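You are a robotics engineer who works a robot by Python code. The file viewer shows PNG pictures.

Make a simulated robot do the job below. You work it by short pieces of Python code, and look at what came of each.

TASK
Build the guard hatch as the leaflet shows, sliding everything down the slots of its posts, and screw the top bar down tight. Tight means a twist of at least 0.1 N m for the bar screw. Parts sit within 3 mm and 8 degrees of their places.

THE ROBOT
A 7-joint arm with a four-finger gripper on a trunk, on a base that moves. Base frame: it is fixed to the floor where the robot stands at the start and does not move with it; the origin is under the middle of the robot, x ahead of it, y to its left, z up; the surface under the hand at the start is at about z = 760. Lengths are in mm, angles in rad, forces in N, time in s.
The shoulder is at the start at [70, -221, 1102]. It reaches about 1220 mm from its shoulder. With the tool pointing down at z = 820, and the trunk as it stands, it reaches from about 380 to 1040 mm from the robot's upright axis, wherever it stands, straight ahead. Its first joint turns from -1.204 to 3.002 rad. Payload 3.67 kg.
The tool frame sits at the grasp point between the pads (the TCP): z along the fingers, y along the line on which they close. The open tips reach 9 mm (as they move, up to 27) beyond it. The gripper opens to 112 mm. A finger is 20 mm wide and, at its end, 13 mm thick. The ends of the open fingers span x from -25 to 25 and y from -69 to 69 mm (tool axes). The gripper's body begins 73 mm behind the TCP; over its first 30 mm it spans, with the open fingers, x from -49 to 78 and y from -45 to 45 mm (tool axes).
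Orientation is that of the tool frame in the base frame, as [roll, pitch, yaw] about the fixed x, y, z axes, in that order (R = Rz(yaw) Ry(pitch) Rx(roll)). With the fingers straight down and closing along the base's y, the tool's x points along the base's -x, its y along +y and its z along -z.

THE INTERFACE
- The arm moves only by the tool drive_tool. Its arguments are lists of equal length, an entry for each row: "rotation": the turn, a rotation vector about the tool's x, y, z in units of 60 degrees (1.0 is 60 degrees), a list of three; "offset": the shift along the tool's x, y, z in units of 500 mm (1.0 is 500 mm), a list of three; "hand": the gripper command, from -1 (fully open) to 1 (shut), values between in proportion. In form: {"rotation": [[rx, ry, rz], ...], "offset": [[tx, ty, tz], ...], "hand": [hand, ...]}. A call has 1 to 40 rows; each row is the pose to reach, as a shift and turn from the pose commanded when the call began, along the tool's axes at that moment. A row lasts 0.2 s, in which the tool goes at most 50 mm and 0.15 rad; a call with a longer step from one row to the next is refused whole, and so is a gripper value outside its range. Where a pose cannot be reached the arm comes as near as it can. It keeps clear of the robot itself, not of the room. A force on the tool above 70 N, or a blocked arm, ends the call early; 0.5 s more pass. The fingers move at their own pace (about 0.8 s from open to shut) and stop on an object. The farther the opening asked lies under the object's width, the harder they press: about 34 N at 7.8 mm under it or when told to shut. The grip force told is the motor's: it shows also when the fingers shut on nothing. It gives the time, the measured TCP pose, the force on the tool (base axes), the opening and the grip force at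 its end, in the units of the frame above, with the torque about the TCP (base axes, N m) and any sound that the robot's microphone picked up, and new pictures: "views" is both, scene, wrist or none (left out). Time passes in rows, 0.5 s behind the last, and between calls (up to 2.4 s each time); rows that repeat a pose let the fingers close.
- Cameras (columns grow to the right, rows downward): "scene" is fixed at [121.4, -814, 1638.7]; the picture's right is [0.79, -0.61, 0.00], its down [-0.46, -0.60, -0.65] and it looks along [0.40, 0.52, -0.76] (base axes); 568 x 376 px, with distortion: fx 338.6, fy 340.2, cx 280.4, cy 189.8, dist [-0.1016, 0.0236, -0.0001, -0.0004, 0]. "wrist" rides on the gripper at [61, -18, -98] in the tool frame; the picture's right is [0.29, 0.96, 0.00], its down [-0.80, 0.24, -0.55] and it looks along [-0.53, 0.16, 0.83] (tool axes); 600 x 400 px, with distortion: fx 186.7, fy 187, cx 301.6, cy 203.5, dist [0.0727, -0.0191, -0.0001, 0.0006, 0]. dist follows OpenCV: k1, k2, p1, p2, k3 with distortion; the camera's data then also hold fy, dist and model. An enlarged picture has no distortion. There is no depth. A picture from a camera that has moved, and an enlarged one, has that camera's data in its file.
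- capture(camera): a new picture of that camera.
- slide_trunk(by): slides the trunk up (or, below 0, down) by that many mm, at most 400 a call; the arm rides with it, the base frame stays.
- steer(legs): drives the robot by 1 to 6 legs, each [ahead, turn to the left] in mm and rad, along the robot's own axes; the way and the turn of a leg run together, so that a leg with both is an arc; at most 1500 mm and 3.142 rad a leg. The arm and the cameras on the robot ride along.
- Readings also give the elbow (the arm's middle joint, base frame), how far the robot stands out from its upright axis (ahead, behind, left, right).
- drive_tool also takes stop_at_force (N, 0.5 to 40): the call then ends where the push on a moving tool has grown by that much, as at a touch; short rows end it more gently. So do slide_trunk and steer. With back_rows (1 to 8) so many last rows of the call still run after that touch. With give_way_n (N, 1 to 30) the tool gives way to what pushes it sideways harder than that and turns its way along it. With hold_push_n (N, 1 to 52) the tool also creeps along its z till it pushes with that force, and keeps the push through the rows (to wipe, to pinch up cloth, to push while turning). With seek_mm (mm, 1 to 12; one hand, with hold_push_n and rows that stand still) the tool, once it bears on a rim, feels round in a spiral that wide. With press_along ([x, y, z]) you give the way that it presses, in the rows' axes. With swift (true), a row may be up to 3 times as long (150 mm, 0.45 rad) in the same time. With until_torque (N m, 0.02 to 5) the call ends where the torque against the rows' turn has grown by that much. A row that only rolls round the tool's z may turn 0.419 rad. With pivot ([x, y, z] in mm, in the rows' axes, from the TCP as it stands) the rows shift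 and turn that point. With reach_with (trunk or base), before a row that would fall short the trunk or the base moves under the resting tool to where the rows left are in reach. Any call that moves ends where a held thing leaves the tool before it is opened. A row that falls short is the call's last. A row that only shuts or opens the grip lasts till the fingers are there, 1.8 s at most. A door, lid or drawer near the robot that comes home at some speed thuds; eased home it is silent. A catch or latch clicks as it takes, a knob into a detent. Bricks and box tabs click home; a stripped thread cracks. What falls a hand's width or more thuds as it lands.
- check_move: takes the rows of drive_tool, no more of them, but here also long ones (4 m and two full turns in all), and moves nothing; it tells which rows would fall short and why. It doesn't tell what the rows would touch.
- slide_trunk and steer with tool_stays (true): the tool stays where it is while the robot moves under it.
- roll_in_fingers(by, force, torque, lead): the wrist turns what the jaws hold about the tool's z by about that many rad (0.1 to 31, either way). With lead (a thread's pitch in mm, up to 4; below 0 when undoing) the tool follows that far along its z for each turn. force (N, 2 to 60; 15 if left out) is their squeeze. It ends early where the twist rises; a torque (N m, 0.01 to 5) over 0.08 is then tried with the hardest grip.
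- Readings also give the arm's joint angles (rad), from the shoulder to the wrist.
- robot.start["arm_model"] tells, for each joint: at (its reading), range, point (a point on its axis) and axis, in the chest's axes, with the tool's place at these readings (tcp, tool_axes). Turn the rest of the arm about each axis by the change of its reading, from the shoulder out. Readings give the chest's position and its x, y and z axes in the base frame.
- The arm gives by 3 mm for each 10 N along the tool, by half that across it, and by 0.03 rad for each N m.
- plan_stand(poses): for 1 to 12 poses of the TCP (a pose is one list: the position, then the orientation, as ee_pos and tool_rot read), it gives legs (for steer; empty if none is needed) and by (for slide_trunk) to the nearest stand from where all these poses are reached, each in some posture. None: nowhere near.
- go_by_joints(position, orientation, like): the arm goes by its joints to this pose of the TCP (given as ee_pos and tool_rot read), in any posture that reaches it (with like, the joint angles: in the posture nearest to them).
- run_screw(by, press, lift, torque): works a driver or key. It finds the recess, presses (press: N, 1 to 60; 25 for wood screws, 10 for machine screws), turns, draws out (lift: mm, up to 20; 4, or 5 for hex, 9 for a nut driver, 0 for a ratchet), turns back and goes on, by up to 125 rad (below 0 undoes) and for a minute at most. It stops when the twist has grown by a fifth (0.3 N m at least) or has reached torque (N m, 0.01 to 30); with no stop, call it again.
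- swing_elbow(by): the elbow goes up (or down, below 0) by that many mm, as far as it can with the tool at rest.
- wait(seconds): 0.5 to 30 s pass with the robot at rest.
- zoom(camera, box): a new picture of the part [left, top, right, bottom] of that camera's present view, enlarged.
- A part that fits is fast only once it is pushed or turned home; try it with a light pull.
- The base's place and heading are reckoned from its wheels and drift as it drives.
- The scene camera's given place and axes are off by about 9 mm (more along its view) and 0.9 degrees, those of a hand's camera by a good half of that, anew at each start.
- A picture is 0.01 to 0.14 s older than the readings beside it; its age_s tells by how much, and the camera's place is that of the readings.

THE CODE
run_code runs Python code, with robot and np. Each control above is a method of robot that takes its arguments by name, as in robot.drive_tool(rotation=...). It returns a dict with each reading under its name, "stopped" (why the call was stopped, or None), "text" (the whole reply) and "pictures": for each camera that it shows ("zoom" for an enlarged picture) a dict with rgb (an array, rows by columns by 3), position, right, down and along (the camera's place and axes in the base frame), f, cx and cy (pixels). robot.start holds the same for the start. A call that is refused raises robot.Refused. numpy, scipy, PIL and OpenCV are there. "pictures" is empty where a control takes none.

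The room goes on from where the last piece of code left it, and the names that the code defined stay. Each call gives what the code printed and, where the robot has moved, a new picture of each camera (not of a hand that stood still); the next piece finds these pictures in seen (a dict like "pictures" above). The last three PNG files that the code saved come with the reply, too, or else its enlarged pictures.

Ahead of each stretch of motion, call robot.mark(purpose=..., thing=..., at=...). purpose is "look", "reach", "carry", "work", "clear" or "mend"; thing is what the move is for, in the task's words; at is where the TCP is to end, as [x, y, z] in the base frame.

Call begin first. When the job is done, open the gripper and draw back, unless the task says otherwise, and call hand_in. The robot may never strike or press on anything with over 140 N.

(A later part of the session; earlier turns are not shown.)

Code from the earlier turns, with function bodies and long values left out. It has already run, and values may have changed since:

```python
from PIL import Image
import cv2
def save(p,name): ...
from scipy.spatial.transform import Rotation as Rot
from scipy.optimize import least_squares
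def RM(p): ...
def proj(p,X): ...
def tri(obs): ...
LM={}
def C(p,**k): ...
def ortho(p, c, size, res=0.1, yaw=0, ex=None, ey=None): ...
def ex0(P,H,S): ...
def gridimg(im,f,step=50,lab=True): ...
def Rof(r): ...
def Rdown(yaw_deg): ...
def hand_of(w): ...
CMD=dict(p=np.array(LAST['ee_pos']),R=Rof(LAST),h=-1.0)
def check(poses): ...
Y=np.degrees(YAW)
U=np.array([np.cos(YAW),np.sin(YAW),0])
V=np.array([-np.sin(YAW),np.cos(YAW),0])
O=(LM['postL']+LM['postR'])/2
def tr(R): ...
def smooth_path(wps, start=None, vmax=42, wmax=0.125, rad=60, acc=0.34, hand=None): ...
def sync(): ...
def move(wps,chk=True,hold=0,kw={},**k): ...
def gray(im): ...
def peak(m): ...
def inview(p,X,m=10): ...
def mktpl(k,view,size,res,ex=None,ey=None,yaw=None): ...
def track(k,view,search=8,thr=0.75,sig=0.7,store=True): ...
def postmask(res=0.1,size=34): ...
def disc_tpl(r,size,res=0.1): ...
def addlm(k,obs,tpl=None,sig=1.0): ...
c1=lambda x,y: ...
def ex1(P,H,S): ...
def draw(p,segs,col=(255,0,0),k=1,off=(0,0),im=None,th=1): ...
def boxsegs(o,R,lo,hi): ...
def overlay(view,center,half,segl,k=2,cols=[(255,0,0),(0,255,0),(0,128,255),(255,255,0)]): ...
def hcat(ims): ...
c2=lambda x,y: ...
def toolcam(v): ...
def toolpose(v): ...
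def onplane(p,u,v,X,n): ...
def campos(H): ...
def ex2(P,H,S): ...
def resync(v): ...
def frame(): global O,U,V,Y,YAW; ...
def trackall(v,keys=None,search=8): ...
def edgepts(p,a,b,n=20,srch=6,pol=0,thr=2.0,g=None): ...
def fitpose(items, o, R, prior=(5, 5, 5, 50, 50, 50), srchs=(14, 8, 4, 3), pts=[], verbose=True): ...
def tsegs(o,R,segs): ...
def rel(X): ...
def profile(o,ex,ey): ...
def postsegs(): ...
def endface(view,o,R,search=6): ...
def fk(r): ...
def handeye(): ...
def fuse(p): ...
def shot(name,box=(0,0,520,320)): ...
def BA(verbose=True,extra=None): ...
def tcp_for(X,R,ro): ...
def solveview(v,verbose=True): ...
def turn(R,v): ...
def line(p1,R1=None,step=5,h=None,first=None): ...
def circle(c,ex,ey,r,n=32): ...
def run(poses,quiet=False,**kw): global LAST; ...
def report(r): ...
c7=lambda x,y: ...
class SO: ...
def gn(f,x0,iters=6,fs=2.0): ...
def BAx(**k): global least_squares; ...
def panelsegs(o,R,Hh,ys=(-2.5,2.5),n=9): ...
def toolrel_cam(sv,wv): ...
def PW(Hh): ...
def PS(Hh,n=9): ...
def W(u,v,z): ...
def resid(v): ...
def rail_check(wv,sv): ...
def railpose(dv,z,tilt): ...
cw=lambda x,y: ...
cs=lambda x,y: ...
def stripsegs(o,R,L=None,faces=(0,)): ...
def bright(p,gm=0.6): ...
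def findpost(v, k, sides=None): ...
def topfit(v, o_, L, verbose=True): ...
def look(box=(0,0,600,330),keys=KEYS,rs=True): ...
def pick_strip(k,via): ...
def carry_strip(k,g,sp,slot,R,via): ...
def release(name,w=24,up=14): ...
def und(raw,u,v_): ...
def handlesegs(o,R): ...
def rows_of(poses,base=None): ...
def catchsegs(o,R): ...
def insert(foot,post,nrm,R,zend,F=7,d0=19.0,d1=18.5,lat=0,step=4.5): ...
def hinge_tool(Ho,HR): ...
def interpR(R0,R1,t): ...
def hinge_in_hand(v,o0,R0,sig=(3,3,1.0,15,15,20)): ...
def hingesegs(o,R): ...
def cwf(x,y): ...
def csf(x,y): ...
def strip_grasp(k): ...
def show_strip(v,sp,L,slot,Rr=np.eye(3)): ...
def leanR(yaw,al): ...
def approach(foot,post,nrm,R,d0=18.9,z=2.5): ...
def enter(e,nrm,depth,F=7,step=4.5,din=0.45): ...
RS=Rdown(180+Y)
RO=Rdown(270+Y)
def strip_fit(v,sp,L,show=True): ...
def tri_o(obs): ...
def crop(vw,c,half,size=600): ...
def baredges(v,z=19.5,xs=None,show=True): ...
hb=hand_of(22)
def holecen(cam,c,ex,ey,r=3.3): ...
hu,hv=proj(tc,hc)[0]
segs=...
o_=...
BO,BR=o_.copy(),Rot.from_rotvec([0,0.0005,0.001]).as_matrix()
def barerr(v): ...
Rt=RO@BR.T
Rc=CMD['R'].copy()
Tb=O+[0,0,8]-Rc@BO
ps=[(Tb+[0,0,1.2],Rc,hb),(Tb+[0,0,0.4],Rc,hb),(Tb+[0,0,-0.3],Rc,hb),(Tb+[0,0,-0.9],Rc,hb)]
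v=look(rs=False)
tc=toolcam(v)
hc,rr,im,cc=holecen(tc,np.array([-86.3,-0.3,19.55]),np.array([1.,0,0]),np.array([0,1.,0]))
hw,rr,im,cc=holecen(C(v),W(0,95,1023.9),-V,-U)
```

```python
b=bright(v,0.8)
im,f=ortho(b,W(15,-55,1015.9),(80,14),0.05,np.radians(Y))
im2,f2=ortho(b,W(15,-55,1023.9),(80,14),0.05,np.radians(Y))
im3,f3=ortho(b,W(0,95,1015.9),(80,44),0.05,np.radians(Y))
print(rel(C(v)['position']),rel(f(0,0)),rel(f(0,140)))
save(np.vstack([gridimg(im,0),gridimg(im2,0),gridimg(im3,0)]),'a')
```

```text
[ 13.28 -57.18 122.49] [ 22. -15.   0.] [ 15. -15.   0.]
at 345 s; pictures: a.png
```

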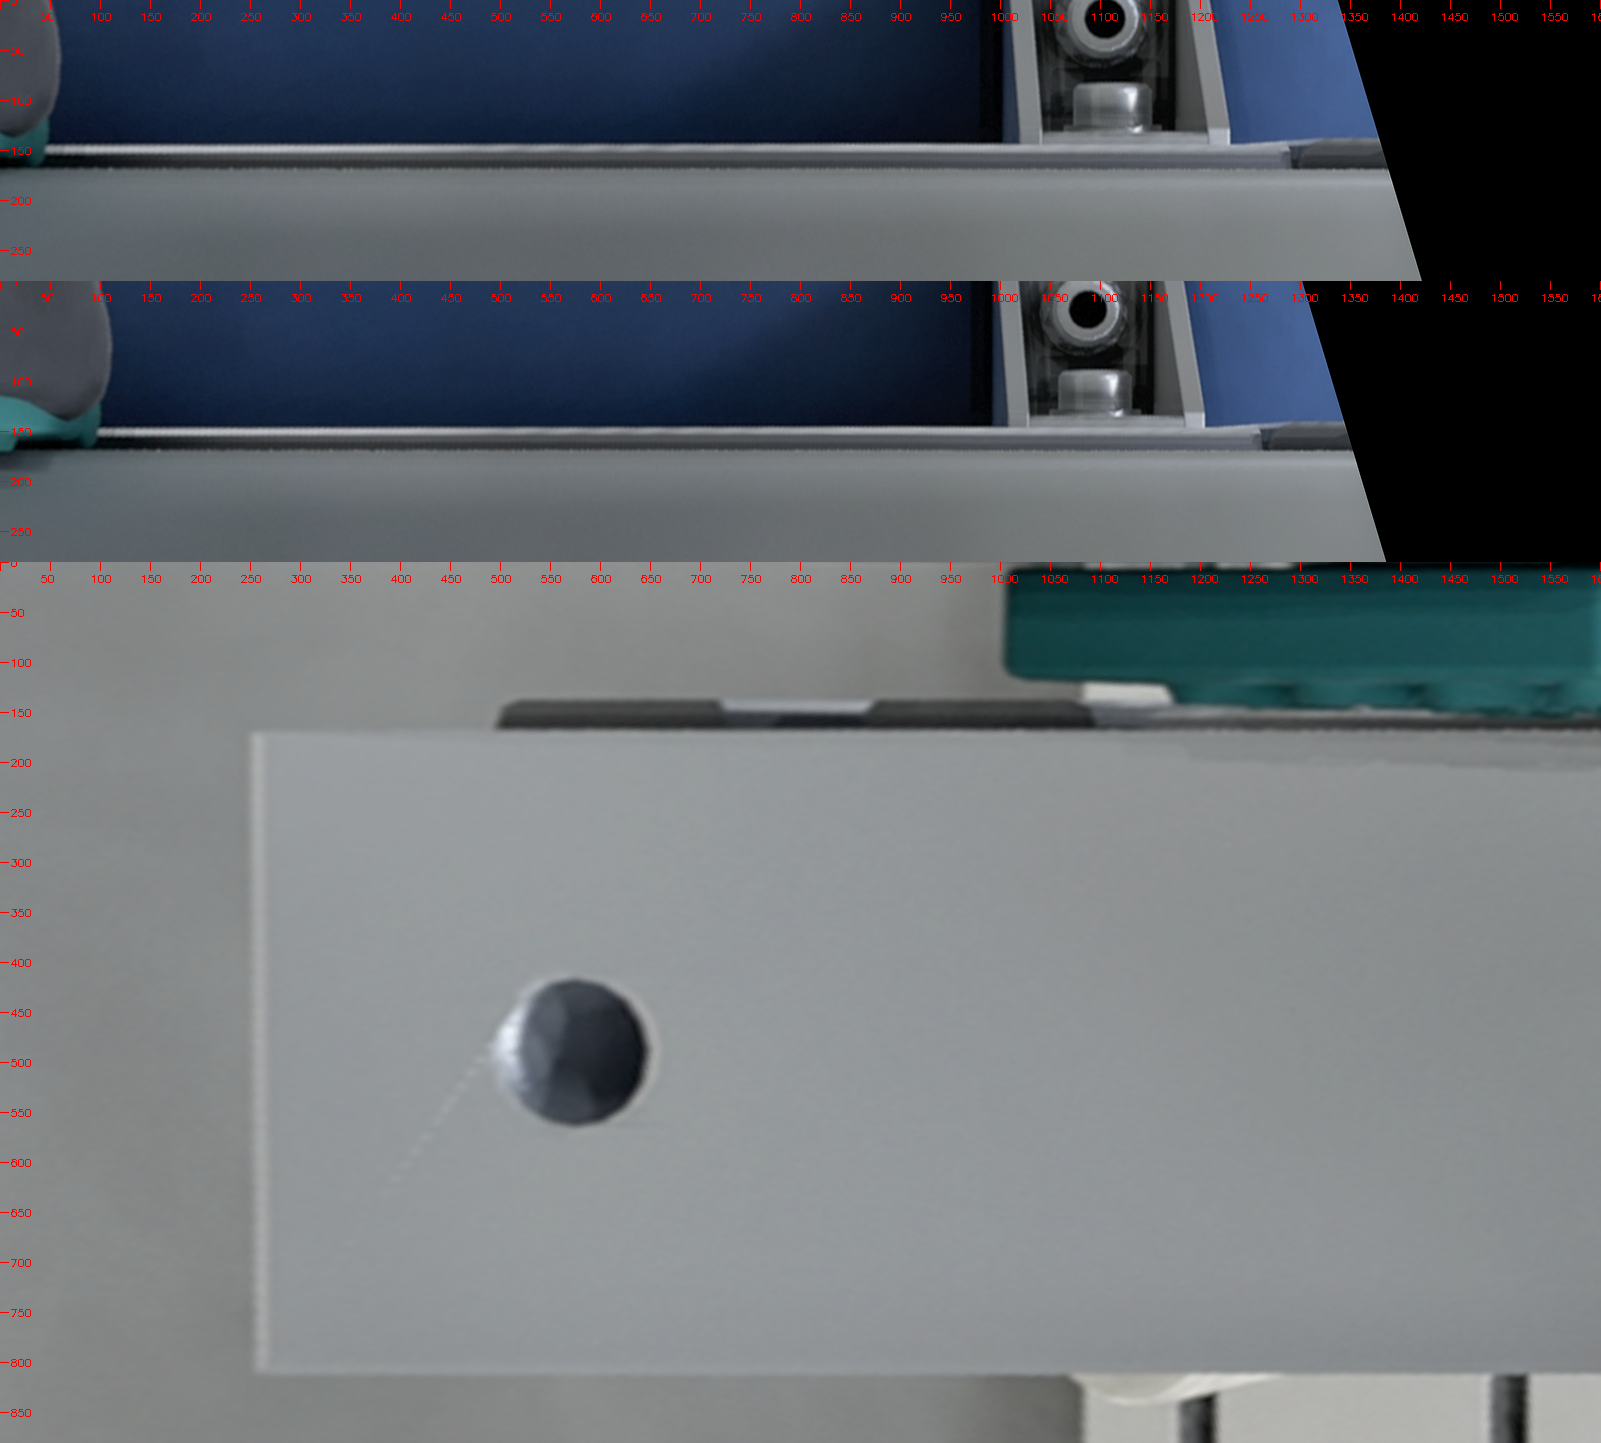

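```python
def barview(v):
    b=bright(v,0.8)
    im,f=ortho(b,W(15,-55,1015.9),(80,10),0.05,np.radians(Y))
    im3,f3=ortho(b,W(15,95,1015.9),(80,10),0.05,np.radians(Y))
    im4,f3=ortho(b,W(-15,0,1023.9),(240,30),0.15,np.radians(Y))
    hw,rr,imh,cc=holecen(C(v),W(0,95,1023.9),-V,-U); print('hole',rel(hw),rr, barerr(v))
    save(np.vstack([gridimg(im,0),gridimg(im3,0),gridimg(im4[:,:1601],0)]),'a')
p1=CMD['p']+U*1.3+[0,0,-0.2]
r=run(line(p1,step=0.7))
v=look(rs=False); barview(v)
```

```text
t 345.6 pos [ 587.  -343.6 1043.4] rel [ 0.45  8.11 27.5 ] err [-0.76 -0.16 -0.3 ] aerr [-1.57  1.    0.59] F [-0.6, 0.1, -2.0] M [0.01, -0.02, 0.0] w 30.0 gf 33.5 | stopped: None
w68 leaf 26 []
w68 V [-0.34 -0.22  0.62  1.02  0.16 -0.02] rms 0.19821612786958198
hole [-0.27 96.02  8.  ] 3.388475731193056 [array([-0.16,  0.2 ,  0.66]), array([-0.19,  0.2 ,  0.56])]
at 346 s; pictures: scene, wrist, a.png
```

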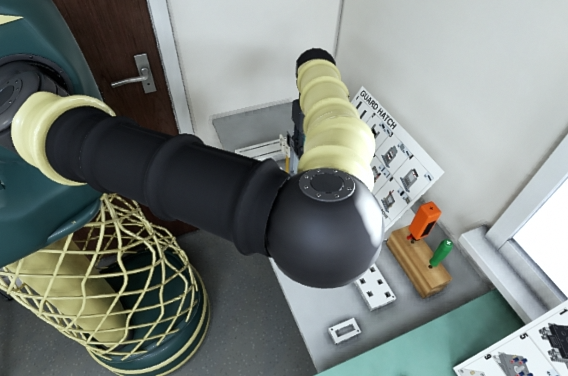

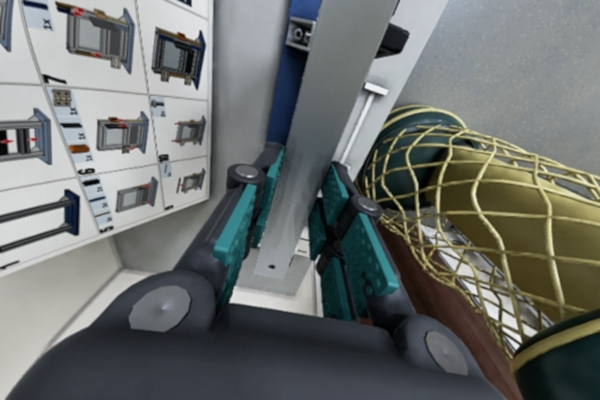

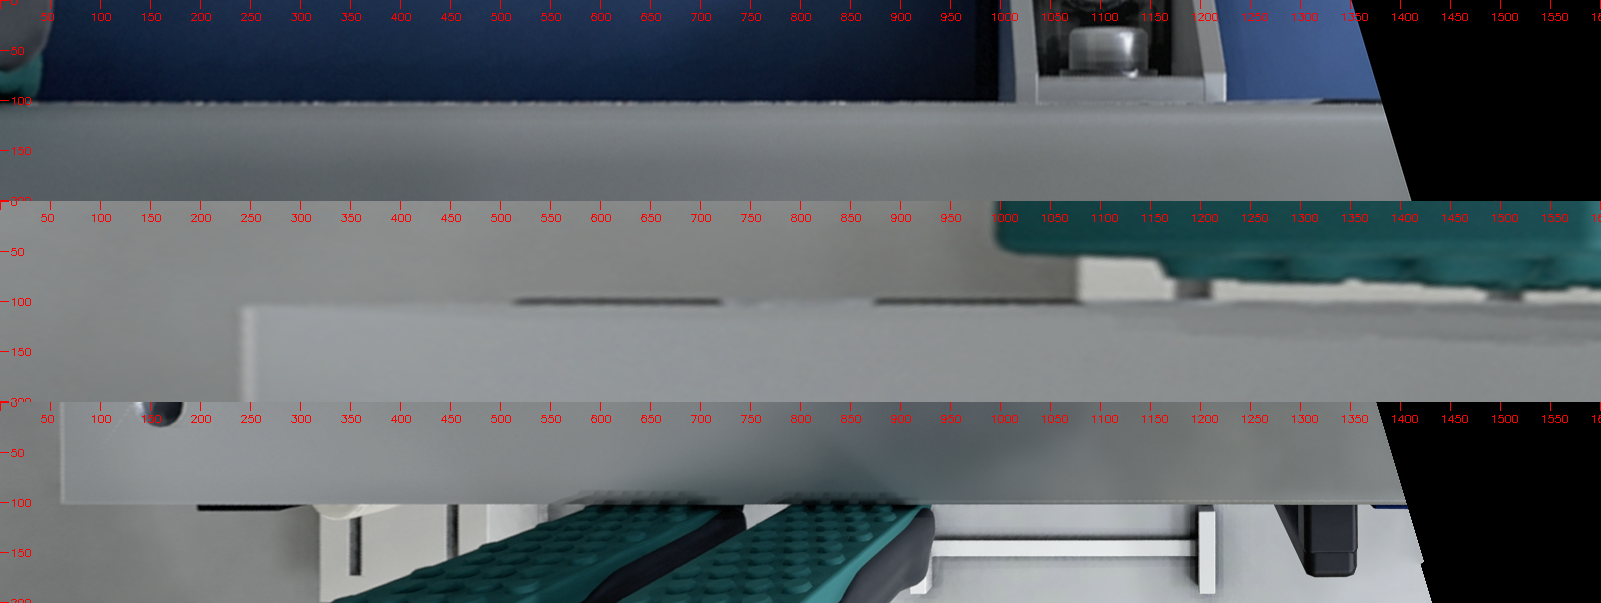

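```python
def cropf(vw,c,half,size=700,gm=0.75):
    p=bright(vw,gm); cc=proj(p,c)[0]; dist=(RM(p)@(c-p['position']))[2]; h=half*p['f']/dist; k=size/(2*h)
    l,t=cc-h; M=np.array([[k,0,-l*k],[0,k,-t*k]],float)
    im=cv2.warpAffine(p['rgb'],M,(size,size),flags=cv2.INTER_CUBIC)
    return im,(lambda x,y:(C(vw),l+x/k,t+y/k))
CF={}
ims=[]
for vw in ['s0','w28','w44','w63']:
    im,CF[vw]=cropf(vw,np.array([742,-650,905.]),105,760); ims.append(gridimg(im,0))
save(hcat(ims[:2]),'a'); save(hcat(ims[2:]),'b')
```

```text
at 346 s; pictures: a.png, b.png
```

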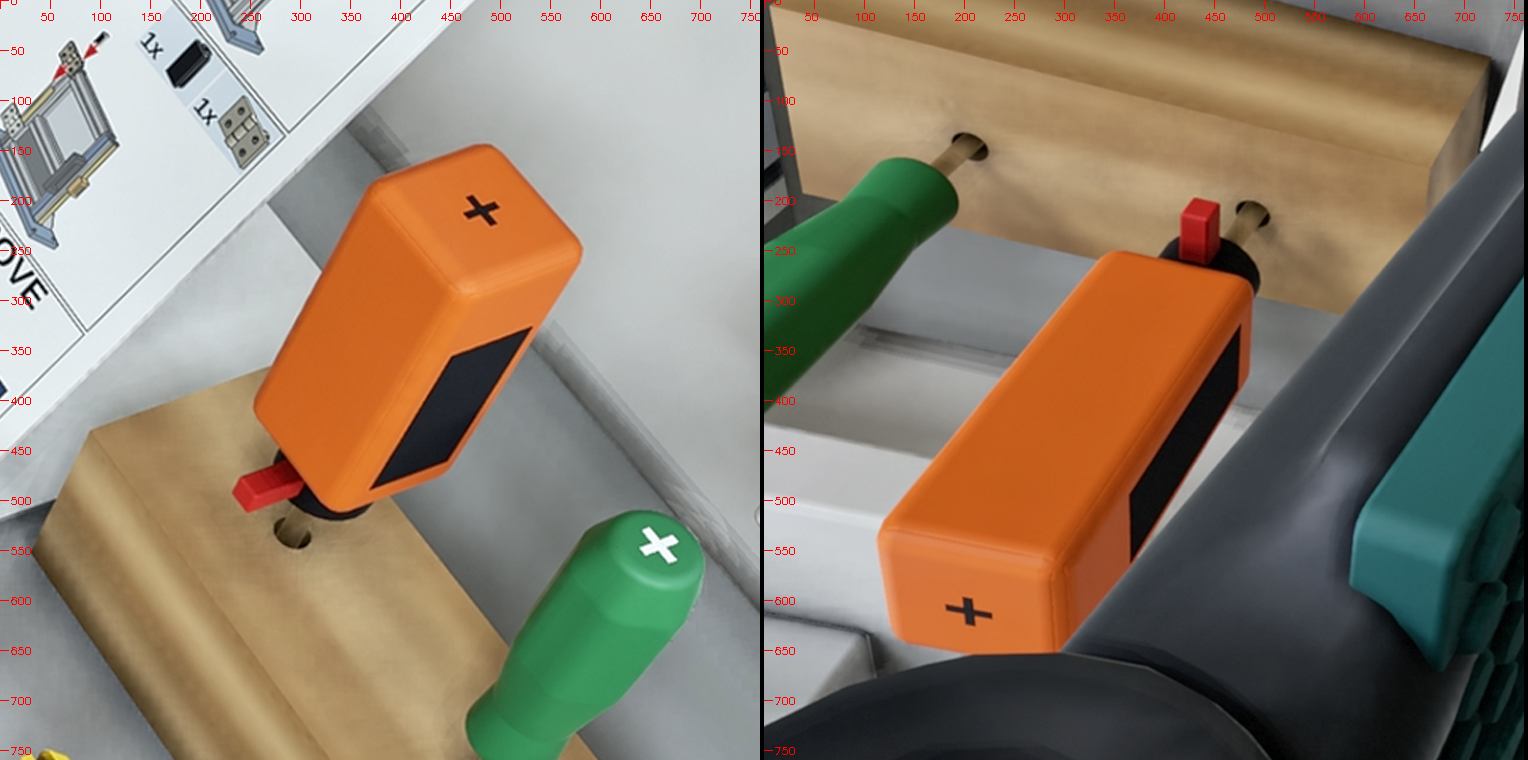

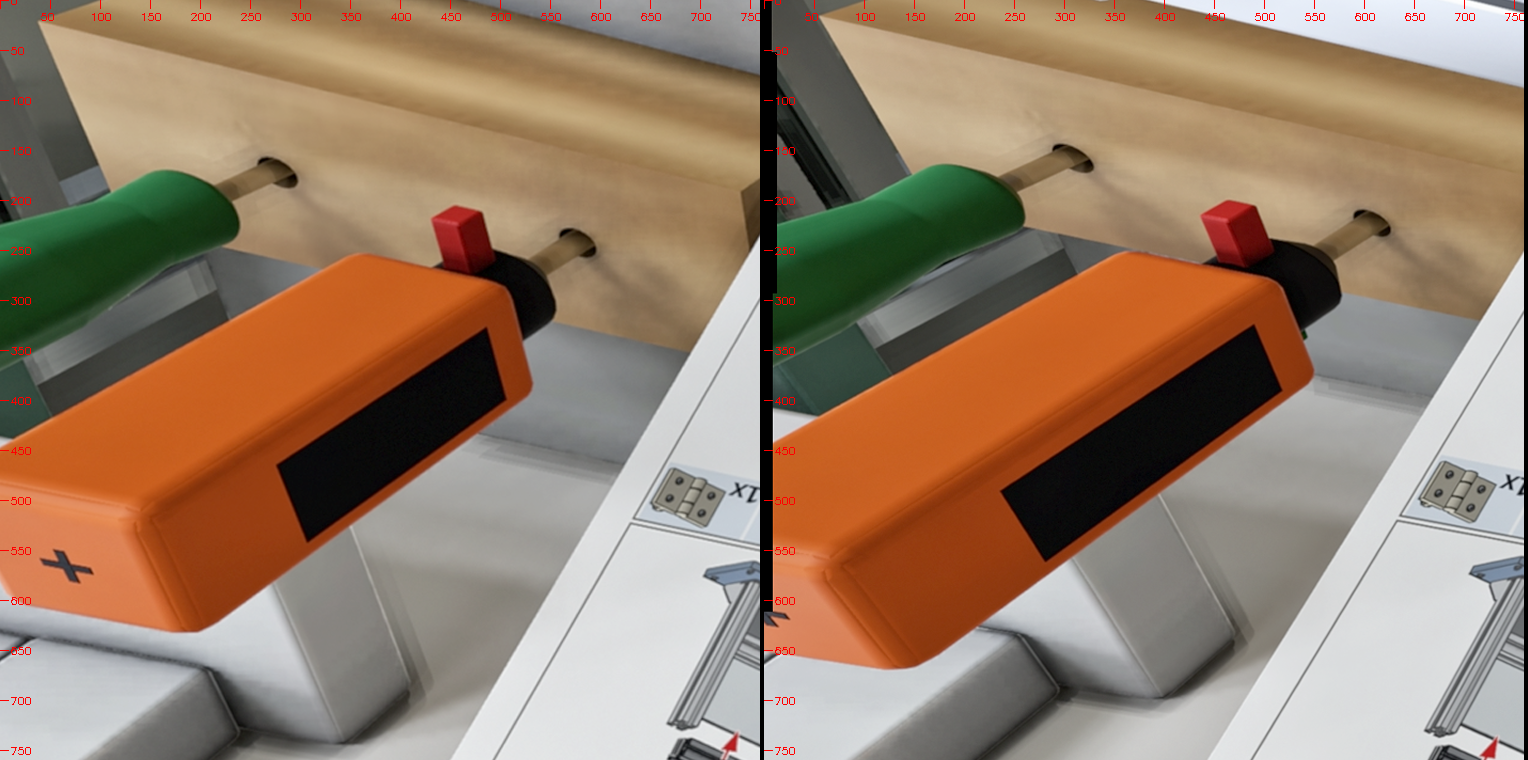

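```python
def T3(o):
    X,e=tri([CF[vw](x,y) for vw,x,y in o]); print(X,rel(X),np.round(e,2)); return X
DT=T3([('s0',481,211),('w28',204.5,611),('w44',67,566)])
DH=T3([('s0',293,534),('w28',488,213),('w44',577,242),('w63',607,223)])
GH=T3([('w28',205,147),('w44',278,172),('w63',309,158)])
for o in ([('w28',365,495),('w44',276,465),('w63',236,491)],[('w28',476,323),('w44',487,327),('w63',491,324)],[('w44',307,543),('w63',282,562),('w28',366,565)],[('w44',507,399),('w63',518,391),('w28',475,386)]): T3(o)
for o in ([('s0',243,488),('w28',436,208),('w44',457,216),('w63',464,212)],): T3(o)
print(rel(LM['green']))
```

```text
[ 739.01 -650.91  984.95] [ 228.81 -247.62  -30.95] [0.15 0.11 0.05]
[ 740.42 -651.52  828.99] [ 230.33 -247.83 -186.9 ] [0.05 0.05 0.16 0.17]
[ 718.05 -733.64  828.74] [ 230.64 -332.94 -187.15] [0.29 0.25 0.05]
[ 732.31 -626.9   955.13] [ 215.96 -226.26  -60.77] [0.04 0.01 0.05]
[ 733.15 -627.56  890.47] [ 216.94 -226.68 -125.42] [0.16 0.08 0.09]
[ 757.38 -633.74  955.4 ] [ 241.95 -226.17  -60.5 ] [0.16 0.15 0.28]
[ 757.36 -633.65  891.19] [ 241.9  -226.1  -124.71] [0.22 0.44 0.64]
[ 710.09 -641.9   868.6 ] [ 198.54 -246.63 -147.29] [0.66 0.73 0.19 0.2 ]
[ 227.27 -334.38  -60.74]
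at 346 s; pictures: none, as the robot has not moved
```

```python
p1=CMD['p']+U*0.2+[0,0,-0.9]; Rc=CMD['R'].copy()
r=run([(p1,Rc,hb)]*2)
robot.mark(purpose='clear',thing='top bar',at=(p1+[0,0,22]).tolist())
ho=hand_of(44)
r=run([(p1,Rc,ho),(p1,Rc,ho),(p1+[0,0,8],Rc,ho),(p1+[0,0,22],Rc,ho)])
v=look()
b=bright(v,0.8)
hwL,rr,imh,cc=holecen(C(v),W(0,95,1023.9),-V,-U); print('holeL',rel(hwL),rr)
hwR,rr,imh2,cc=holecen(C(v),W(0,-95,1023.9),-V,-U); print('holeR',rel(hwR),rr)
im,f=ortho(b,W(0,0,1023.9),(240,44),0.15,np.radians(Y))
save(gridimg(im,0),'a'); save(hcat([imh,imh2]),'b')
```

```text
t 346.1 pos [ 587.4 -344.3 1044.1] rel [ 1.02  7.54 28.2 ] err [-0.55 -0.81  1.3 ] aerr [-0.99  3.11  0.59] F [-1.2, -0.3, 2.1] M [0.21, -0.05, 0.05] w 30.0 gf 33.5 | stopped: None
t 347.5 pos [ 587.4 -344.2 1065.6] rel [ 0.99  7.64 49.7 ] err [-0.55 -0.71  0.8 ] aerr [0.36 0.47 0.59] F [0.4, 1.0, 0.2] M [0.01, -0.02, 0.01] w 44.4 gf 0.0 | stopped: None
w69 leaf 29 ['sbB', 'prack']
w69 V [-0.25 -0.05 -0.99  0.5  -0.27 -0.14] rms 0.4741637802110621
dropped ['sbB']
resync dp [-0.95  0.13 -0.54] da [ 1.57 -0.22  0.44]
holeL [ 0.45 95.31  8.  ] 3.37849870330411
code120:13: RuntimeWarning: divide by zero encountered in divide
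  P=np.array(P); w=np.clip(P[:,2]/np.median(P[:,2]),0,1)**2
code120:13: RuntimeWarning: invalid value encountered in divide
  P=np.array(P); w=np.clip(P[:,2]/np.median(P[:,2]),0,1)**2
Traceback (most recent call last):
  File "code127", line 9, in <module>
    hwR,rr,imh2,cc=holecen(C(v),W(0,-95,1023.9),-V,-U); print('holeR',rel(hwR),rr)
                   ~~~~~~~^^^^^^^^^^^^^^^^^^^^^^^^^^^^
  File "code120", line 14, in holecen
    so=least_squares(lambda x:w*(np.hypot(P[:,0]-x[0],P[:,1]-x[1])-x[2]),[*cc,r/0.05],loss='cauchy',f_scale=1.5); cc=so.x[:2]
ValueError: Residuals are not finite in the initial point.
at 348 s; pictures: scene, wrist, 3773_zoom.png, 3774_zoom.png, 3775_zoom.png
```

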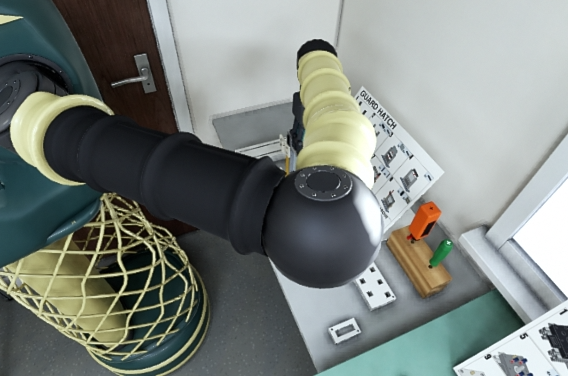

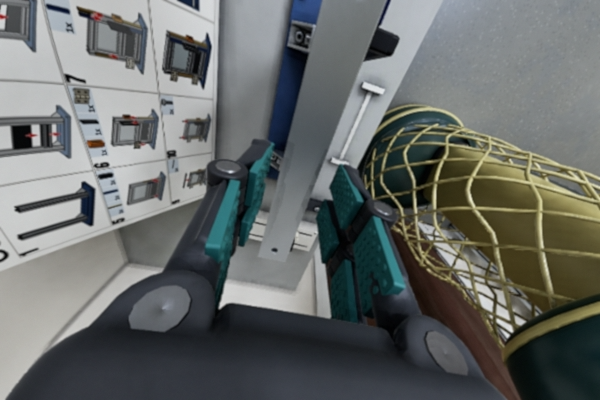

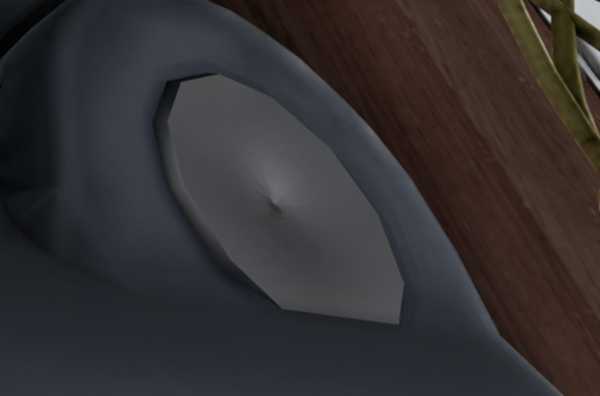

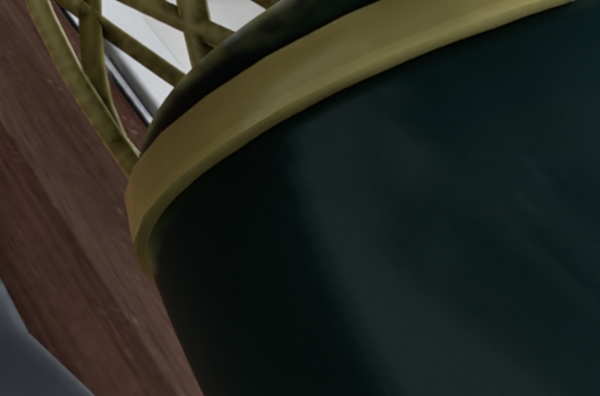

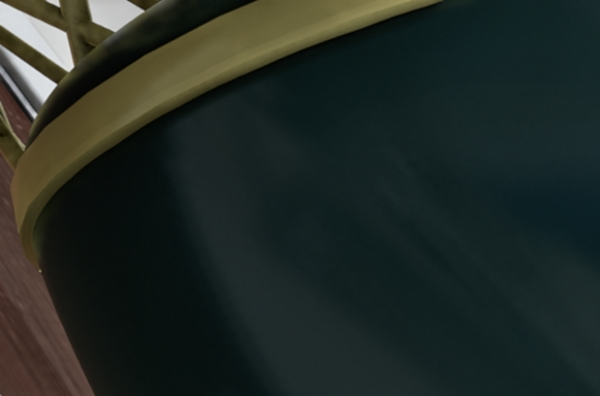

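```python
im,f=ortho(b,W(0,0,1023.9),(240,44),0.15,np.radians(Y))
save(gridimg(im,0),'a')
RB=np.c_[-V,-U,[0,0,-1]]
segs=[((-108,-15,0),(85,-15,0),60,0),((-108,15,0),(85,15,0),60,0),((-110,-13,0),(-110,13,0),12,0)]
hu,hv=proj(C(v),hwL)[0]
o2,R2=fitpose([(C(v),segs)],O+[0,0,8],RB,prior=(3,3,3,8,8,20),srchs=(8,4,3),pts=[(C(v),(-95,0,0),hu,hv,0.3)])
print(rel(o2+R2@[-95,0,0]),rel(o2+R2@[95,0,0]))
```

```text
fit [ 0.47 -0.33  0.38  1.26  0.17  0.51] res [(52, 0.0), (60, -0.1), (12, 0.1), (2, 0.4)]
[ 0.5  94.81  8.5 ] [  0.59 -95.19   8.27]
at 348 s; pictures: a.png
```

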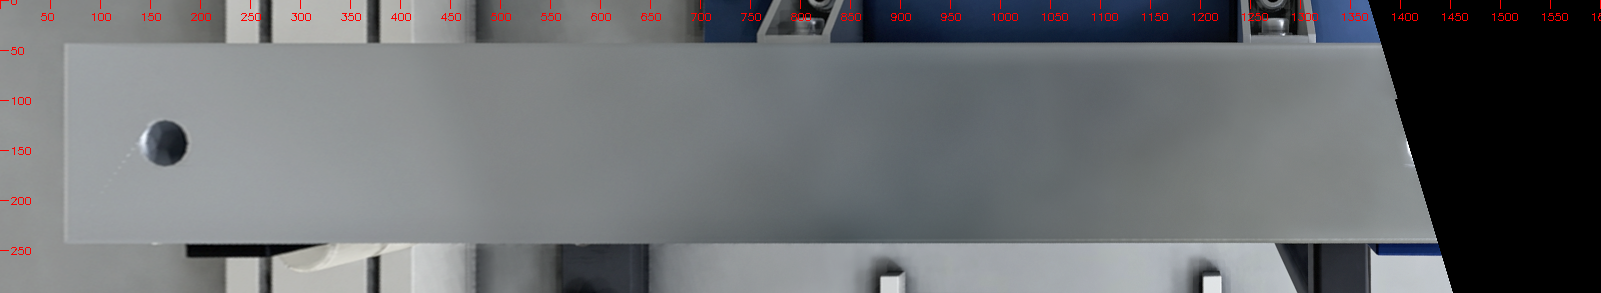

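```python
ax=(DH-DT)/np.linalg.norm(DH-DT)   # driver axis, pointing down
def alignz(R,z):
    a=np.cross(R[:,2],z); return Rot.from_rotvec(a/np.linalg.norm(a)*np.arcsin(np.linalg.norm(a))).as_matrix()@R
RD=alignz(RS,ax); GD=DT+ax*53
print(GD,rel(GD))
check([(GD+[0,0,130],RD),(GD,RD),(GD+[0,0,270],RS),(W(-64,195,1200),RS),(W(-64,195,930),RS),(W(-96,195,930),RS),(W(0,95,1220),RS),(W(0,-95,1220),RS),(W(0,-95,1170),RS)])
robot.mark(purpose='reach',thing='electric driver',at=GD.tolist())
hw_=hand_of(64)
wps=[(W(30,-25,1082),interpR(CMD['R'],RD,0.1),hand_of(48)),(GD-ax*135,RD,hw_),(GD-ax*50,RD,hw_),(GD,RD,hw_)]
r=move(wps,rad=[25,40,10])
v=look()
Image.fromarray(cv2.resize(bright(v,0.8)['rgb'],None,fx=0.4,fy=0.4,interpolation=cv2.INTER_AREA)).save('a.png')
```

```text
[ 739.49 -651.12  931.95] [ 229.33 -247.69  -83.94]
every row is in reach
t 352.1 pos [ 740.8 -649.9  934.4] rel [ 230.27 -246.17  -81.5 ] err [1.31 1.22 2.45] aerr [-6.79  2.64  0.91] F [0.7, 0.1, 0.3] M [0.0, 0.0, -0.01] w 64.2 gf 0.0 | stopped: None
w70 leaf 23 []
w70 V [ 0.3  -0.09  0.05 -0.49 -1.19 -0.21] rms 0.48194520152084447
resync dp [1.53 0.25 2.05] da [-7.81  1.29  0.4 ]
at 352 s; pictures: scene, wrist, a.png
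```

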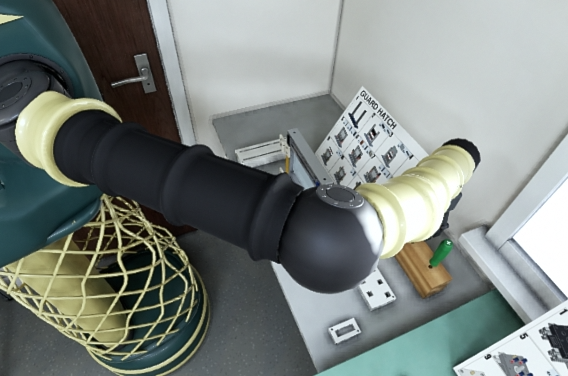

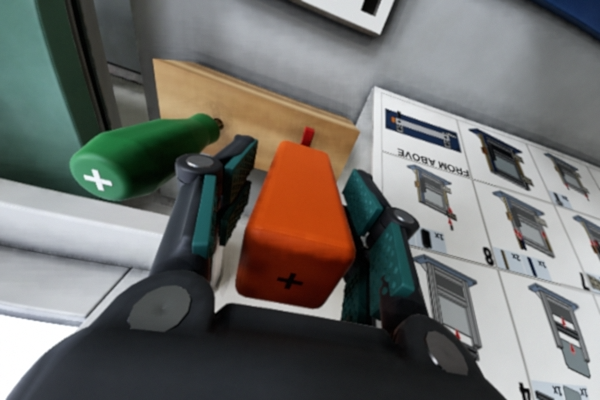

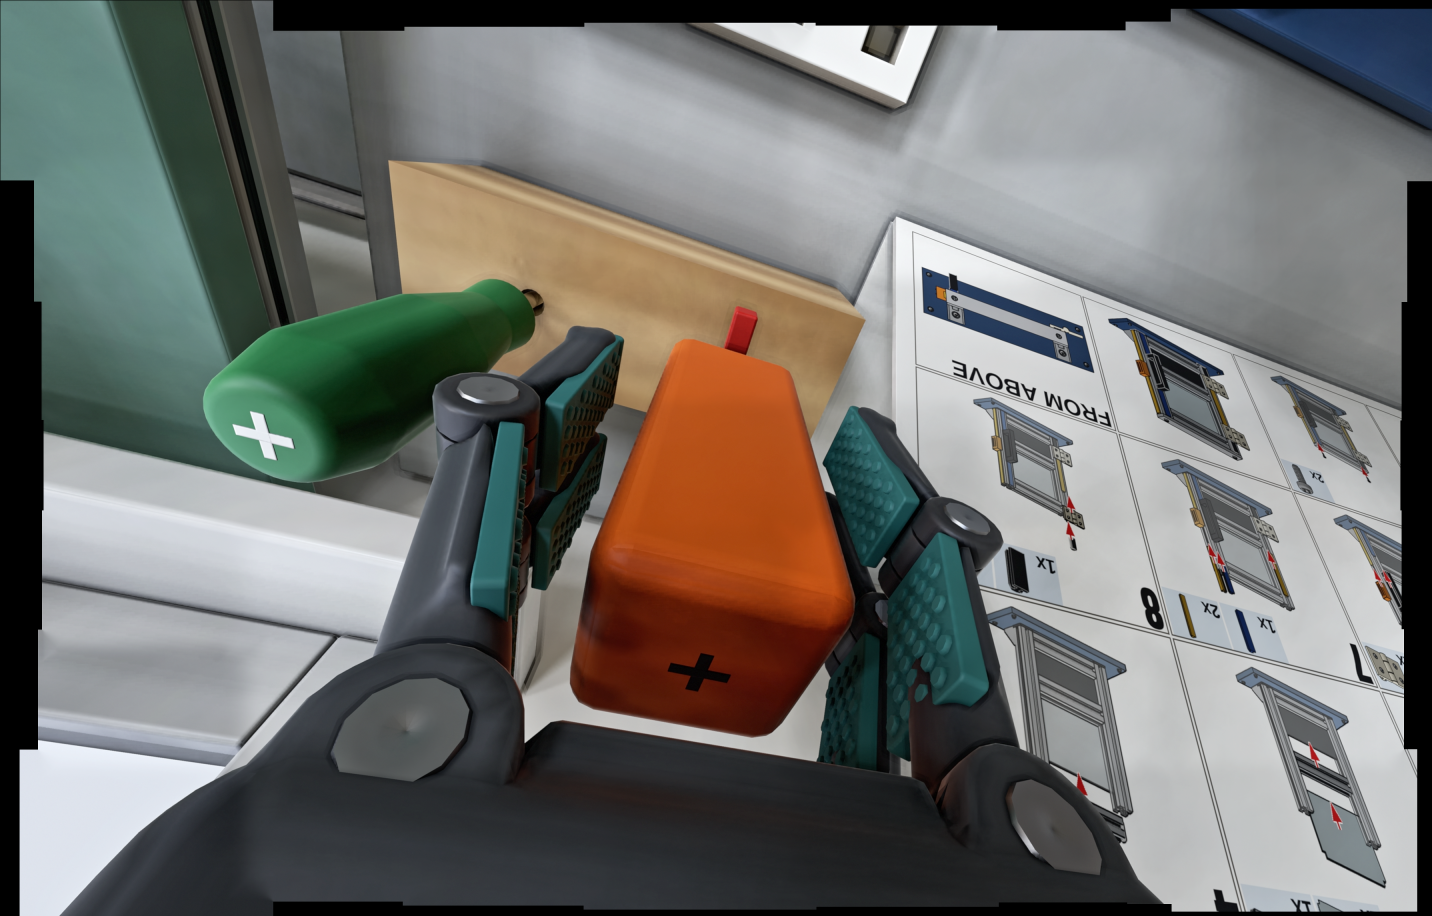

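```python
FS={};ims=[]
for vw in ['s0','w28','w44','w70']:
    im,FS[vw]=ortho(bright(vw,0.7),DT,(48,48),0.12,np.radians(Y)); ims.append(gridimg(im,0))
save(hcat(ims),'a')
tc=toolcam(v)
im,f=ortho(tc,np.array([20,0,5]),(60,140),0.15,ex=np.array([0,1.,0]),ey=np.array([0,0,1.]))
save(gridimg(im,0),'b'); print(f(0,0))
p,R=toolpose(v); print(R.T@(DT-p),R.T@(DH-p))
```

```text
[ 20.  -30.  -64.9]
[  1.39  -1.05 -50.96] [  1.52   0.18 105.  ]
at 352 s; pictures: a.png, b.png
```

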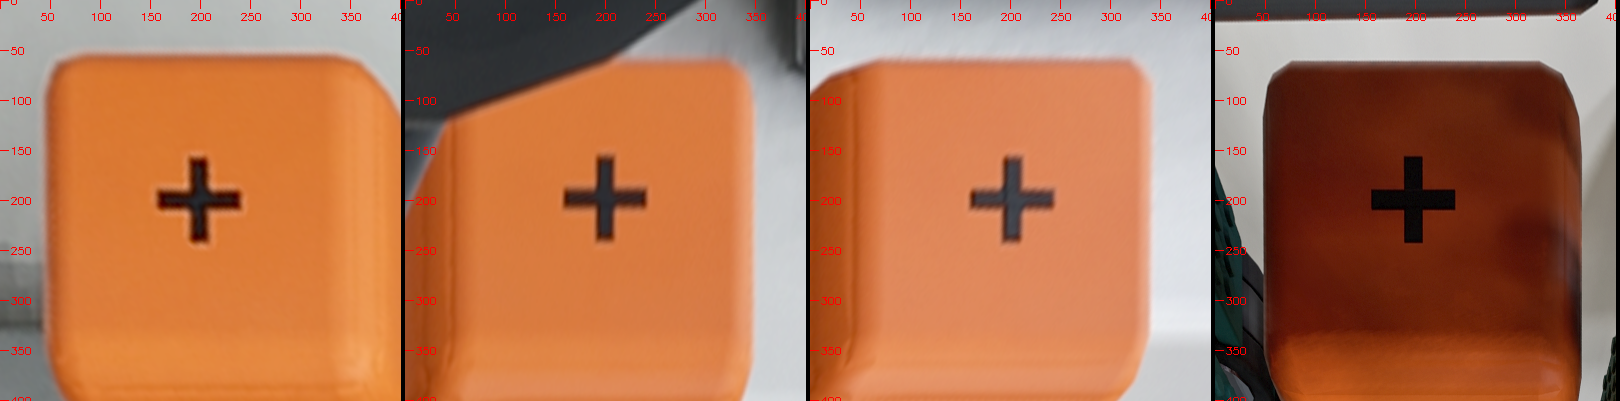

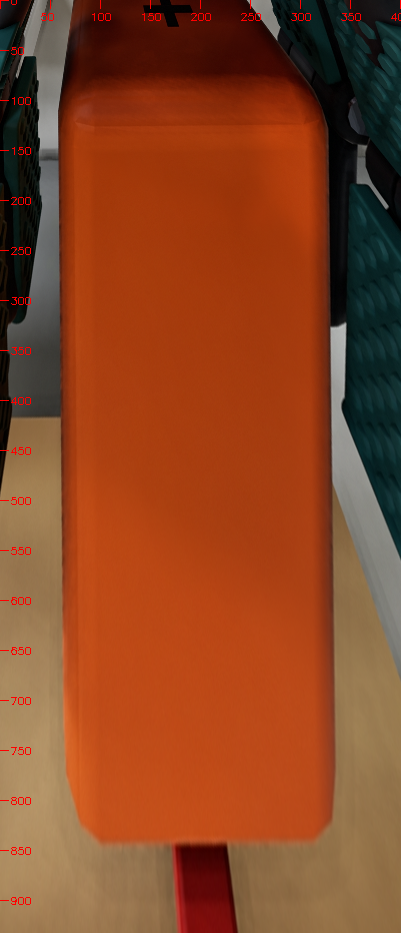

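```python
ps=[(GD,RD,hand_of(52)),(GD,RD,1.0),(GD,RD,1.0),(GD,RD,1.0)]
r=run(ps)
v=look(rs=False); pG,RG=toolpose(v); print('grasp pose',pG,rel(pG),RG.T@(DT-pG),RG.T@(DH-pG)); VG=v
assert 36<r['width']<45
robot.mark(purpose='carry',thing='electric driver',at=(GD-ax*130).tolist())
r=move([(GD-ax*130,RD,1.0)],vmax=25,acc=0.25)
v=look()
Image.fromarray(cv2.resize(bright(v,0.8)['rgb'],None,fx=0.4,fy=0.4,interpolation=cv2.INTER_AREA)).save('a.png')
```

```text
t 353.2 pos [ 737.6 -651.3  933. ] rel [ 227.56 -248.37  -82.9 ] err [-1.89 -0.18  1.05] aerr [ 5.39 -2.8   0.04] F [1.3, -1.2, 0.7] M [-0.02, -0.05, -0.05] w 42.1 gf 33.8 | stopped: None
   mean force : [-0.25, -0.14, 0.34]
w71 leaf 25 []
w71 V [ 0.99  0.41 -0.75  0.08  0.13 -0.71] rms 0.5855373299423415
grasp pose [ 739.58 -651.51  931.88] [ 229.52 -248.04  -84.01] [  0.12   0.66 -53.07] [  0.32  -0.25 102.89]
t 356.1 pos [ 737.7 -652.3 1058.7] rel [ 227.92 -249.31   42.8 ] err [-0.61 -1.69 -3.25] aerr [ 5.92 -0.87  0.03] F [-0.1, -0.1, -2.4] M [0.01, -0.01, 0.02] w 42.1 gf 33.8 | stopped: None
w72 leaf 48 ['bBL']
w72 V [0.07 0.46 0.63 0.21 0.23 0.12] rms 0.38191004169221116
resync dp [ 0.3  -2.47 -2.05] da [ 5.93 -0.73 -0.66]
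at 356 s; pictures: scene, wrist, a.png
```

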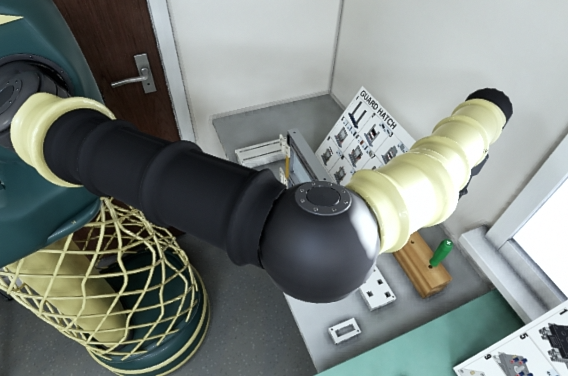

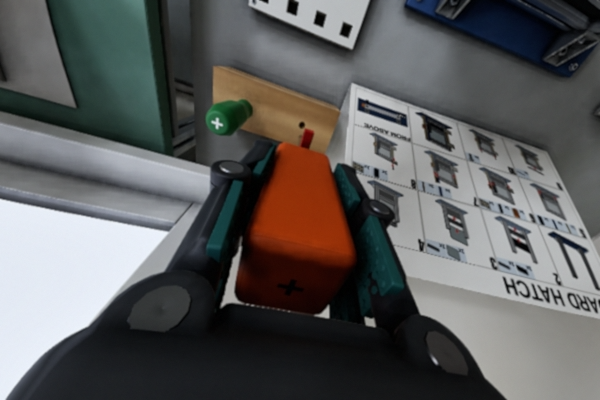

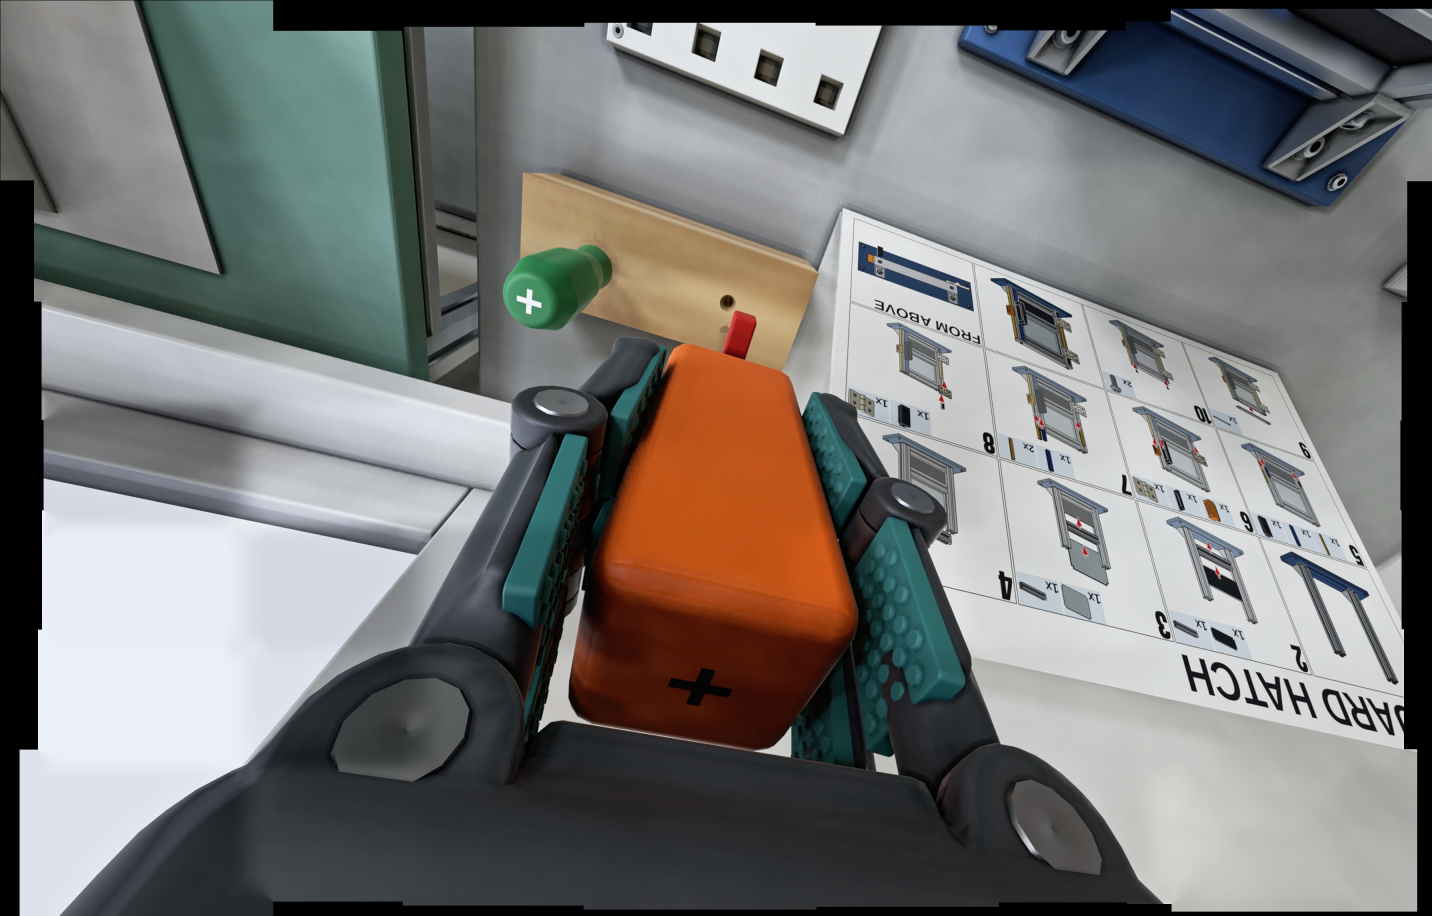

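```python
tc=toolcam(v)
im,f=ortho(tc,np.array([0,0,150.]),(30,110),0.12,ex=np.array([0,1.,0]),ey=np.array([0,0,1.]))
cc=proj(tc,np.array([0,0,145.]))[0].astype(int)
cr=cv2.resize(tc['rgb'][cc[1]-90:cc[1]+90,cc[0]-90:cc[0]+90],(917,917),interpolation=cv2.INTER_CUBIC)
print(f(0,0),im.shape)
save(hcat([gridimg(im,0),cr]),'a')
im,f=ortho(tc,np.array([0,0,-53.07]),(48,48),0.12,ex=np.array([0,1.,0]),ey=np.array([1.,0,0])); print(f(0,0))
im2,f2=ortho(tc,np.array([20,0,5]),(60,140),0.15,ex=np.array([0,1.,0]),ey=np.array([0,0,1.]))
save(hcat([gridimg(im,0),gridimg(im2,0)]),'b')
```

```text
[  0.   -15.    95.04] (917, 251, 3)
[-24.   -24.   -53.07]
at 356 s; pictures: a.png, b.png
```

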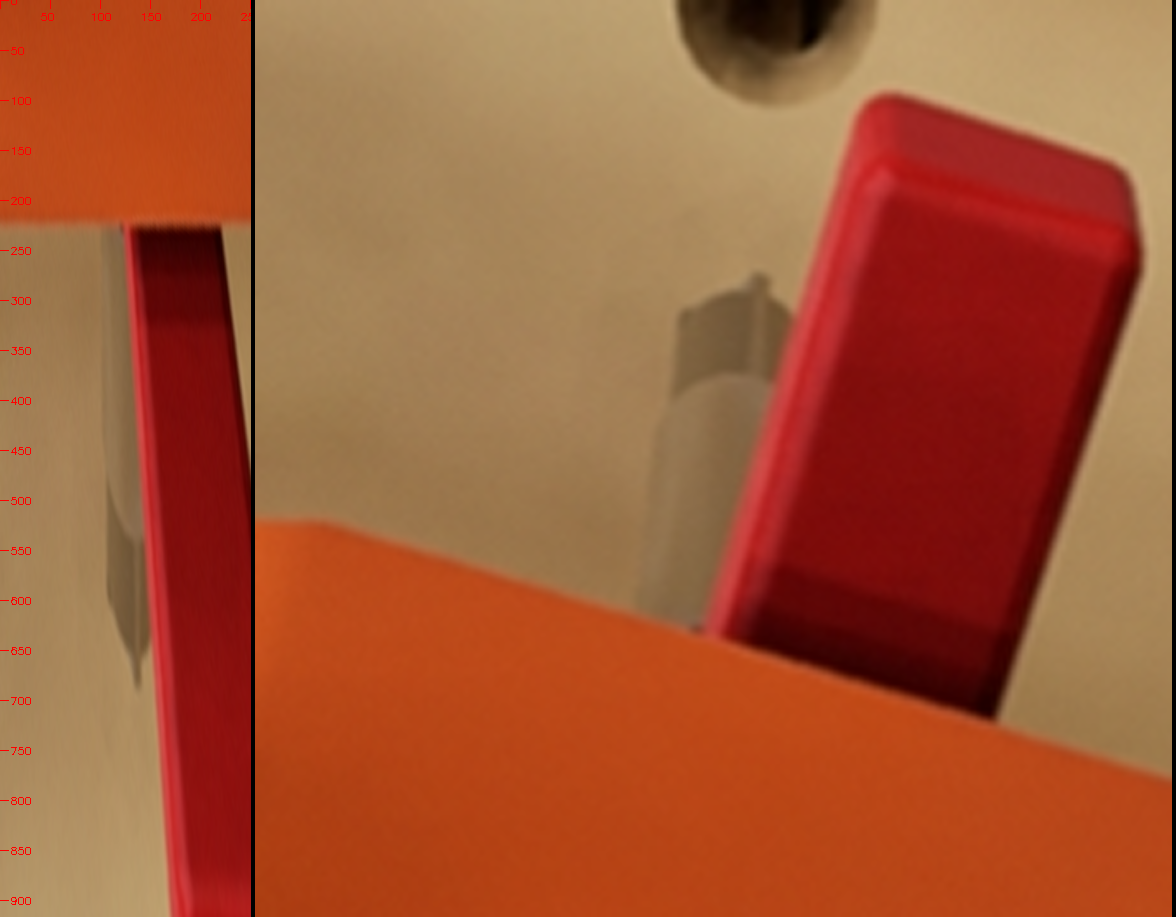

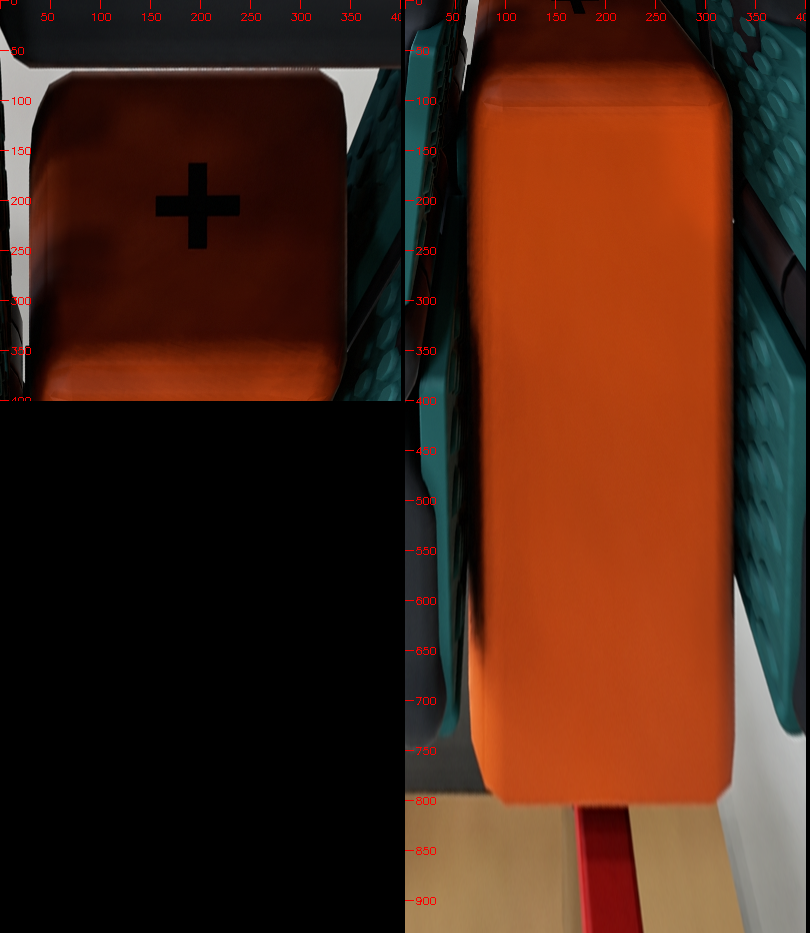

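```python
ims=[];FS={}
for vw in ['s0','w28','w44','w63','w42','w45','w26','w72']:
    im,FS[vw]=ortho(bright(vw,0.8),DH,(24,24),0.06,np.radians(Y)); ims.append(gridimg(im,0))
save(np.vstack([hcat(ims[:4]),hcat(ims[4:])]),'a')
# shaft seen in vertical planes facing each camera
ims=[];FV={}
for vw in ['s0','w28','w44','w63','w42','w45']:
    p=C(vw); d=DH-p['position']; d[2]=0; d/=np.linalg.norm(d); ex=np.array([d[1],-d[0],0])
    im,f=ortho(bright(vw,0.8),DH+[0,0,20],(30,60),0.11,ex=ex,ey=np.array([0,0,-1.])); FV[vw]=(f,ex); ims.append(gridimg(im,0)); print(vw,np.dot(ex,U),np.dot(ex,V),im.shape)
save(hcat(ims),'b')
```

```text
s0 0.509801170016538 -0.8602922567649723 (545, 273, 3)
w28 -0.39154463080797475 -0.9201591178081359 (545, 273, 3)
w44 -0.708526892608572 -0.7056838119515291 (545, 273, 3)
w63 -0.7108025331931064 -0.7033916112708929 (545, 273, 3)
w42 0.1265339799680542 -0.9919622734325354 (545, 273, 3)
w45 0.289956848088625 -0.9570397203076318 (545, 273, 3)
at 356 s; pictures: a.png, b.png
```

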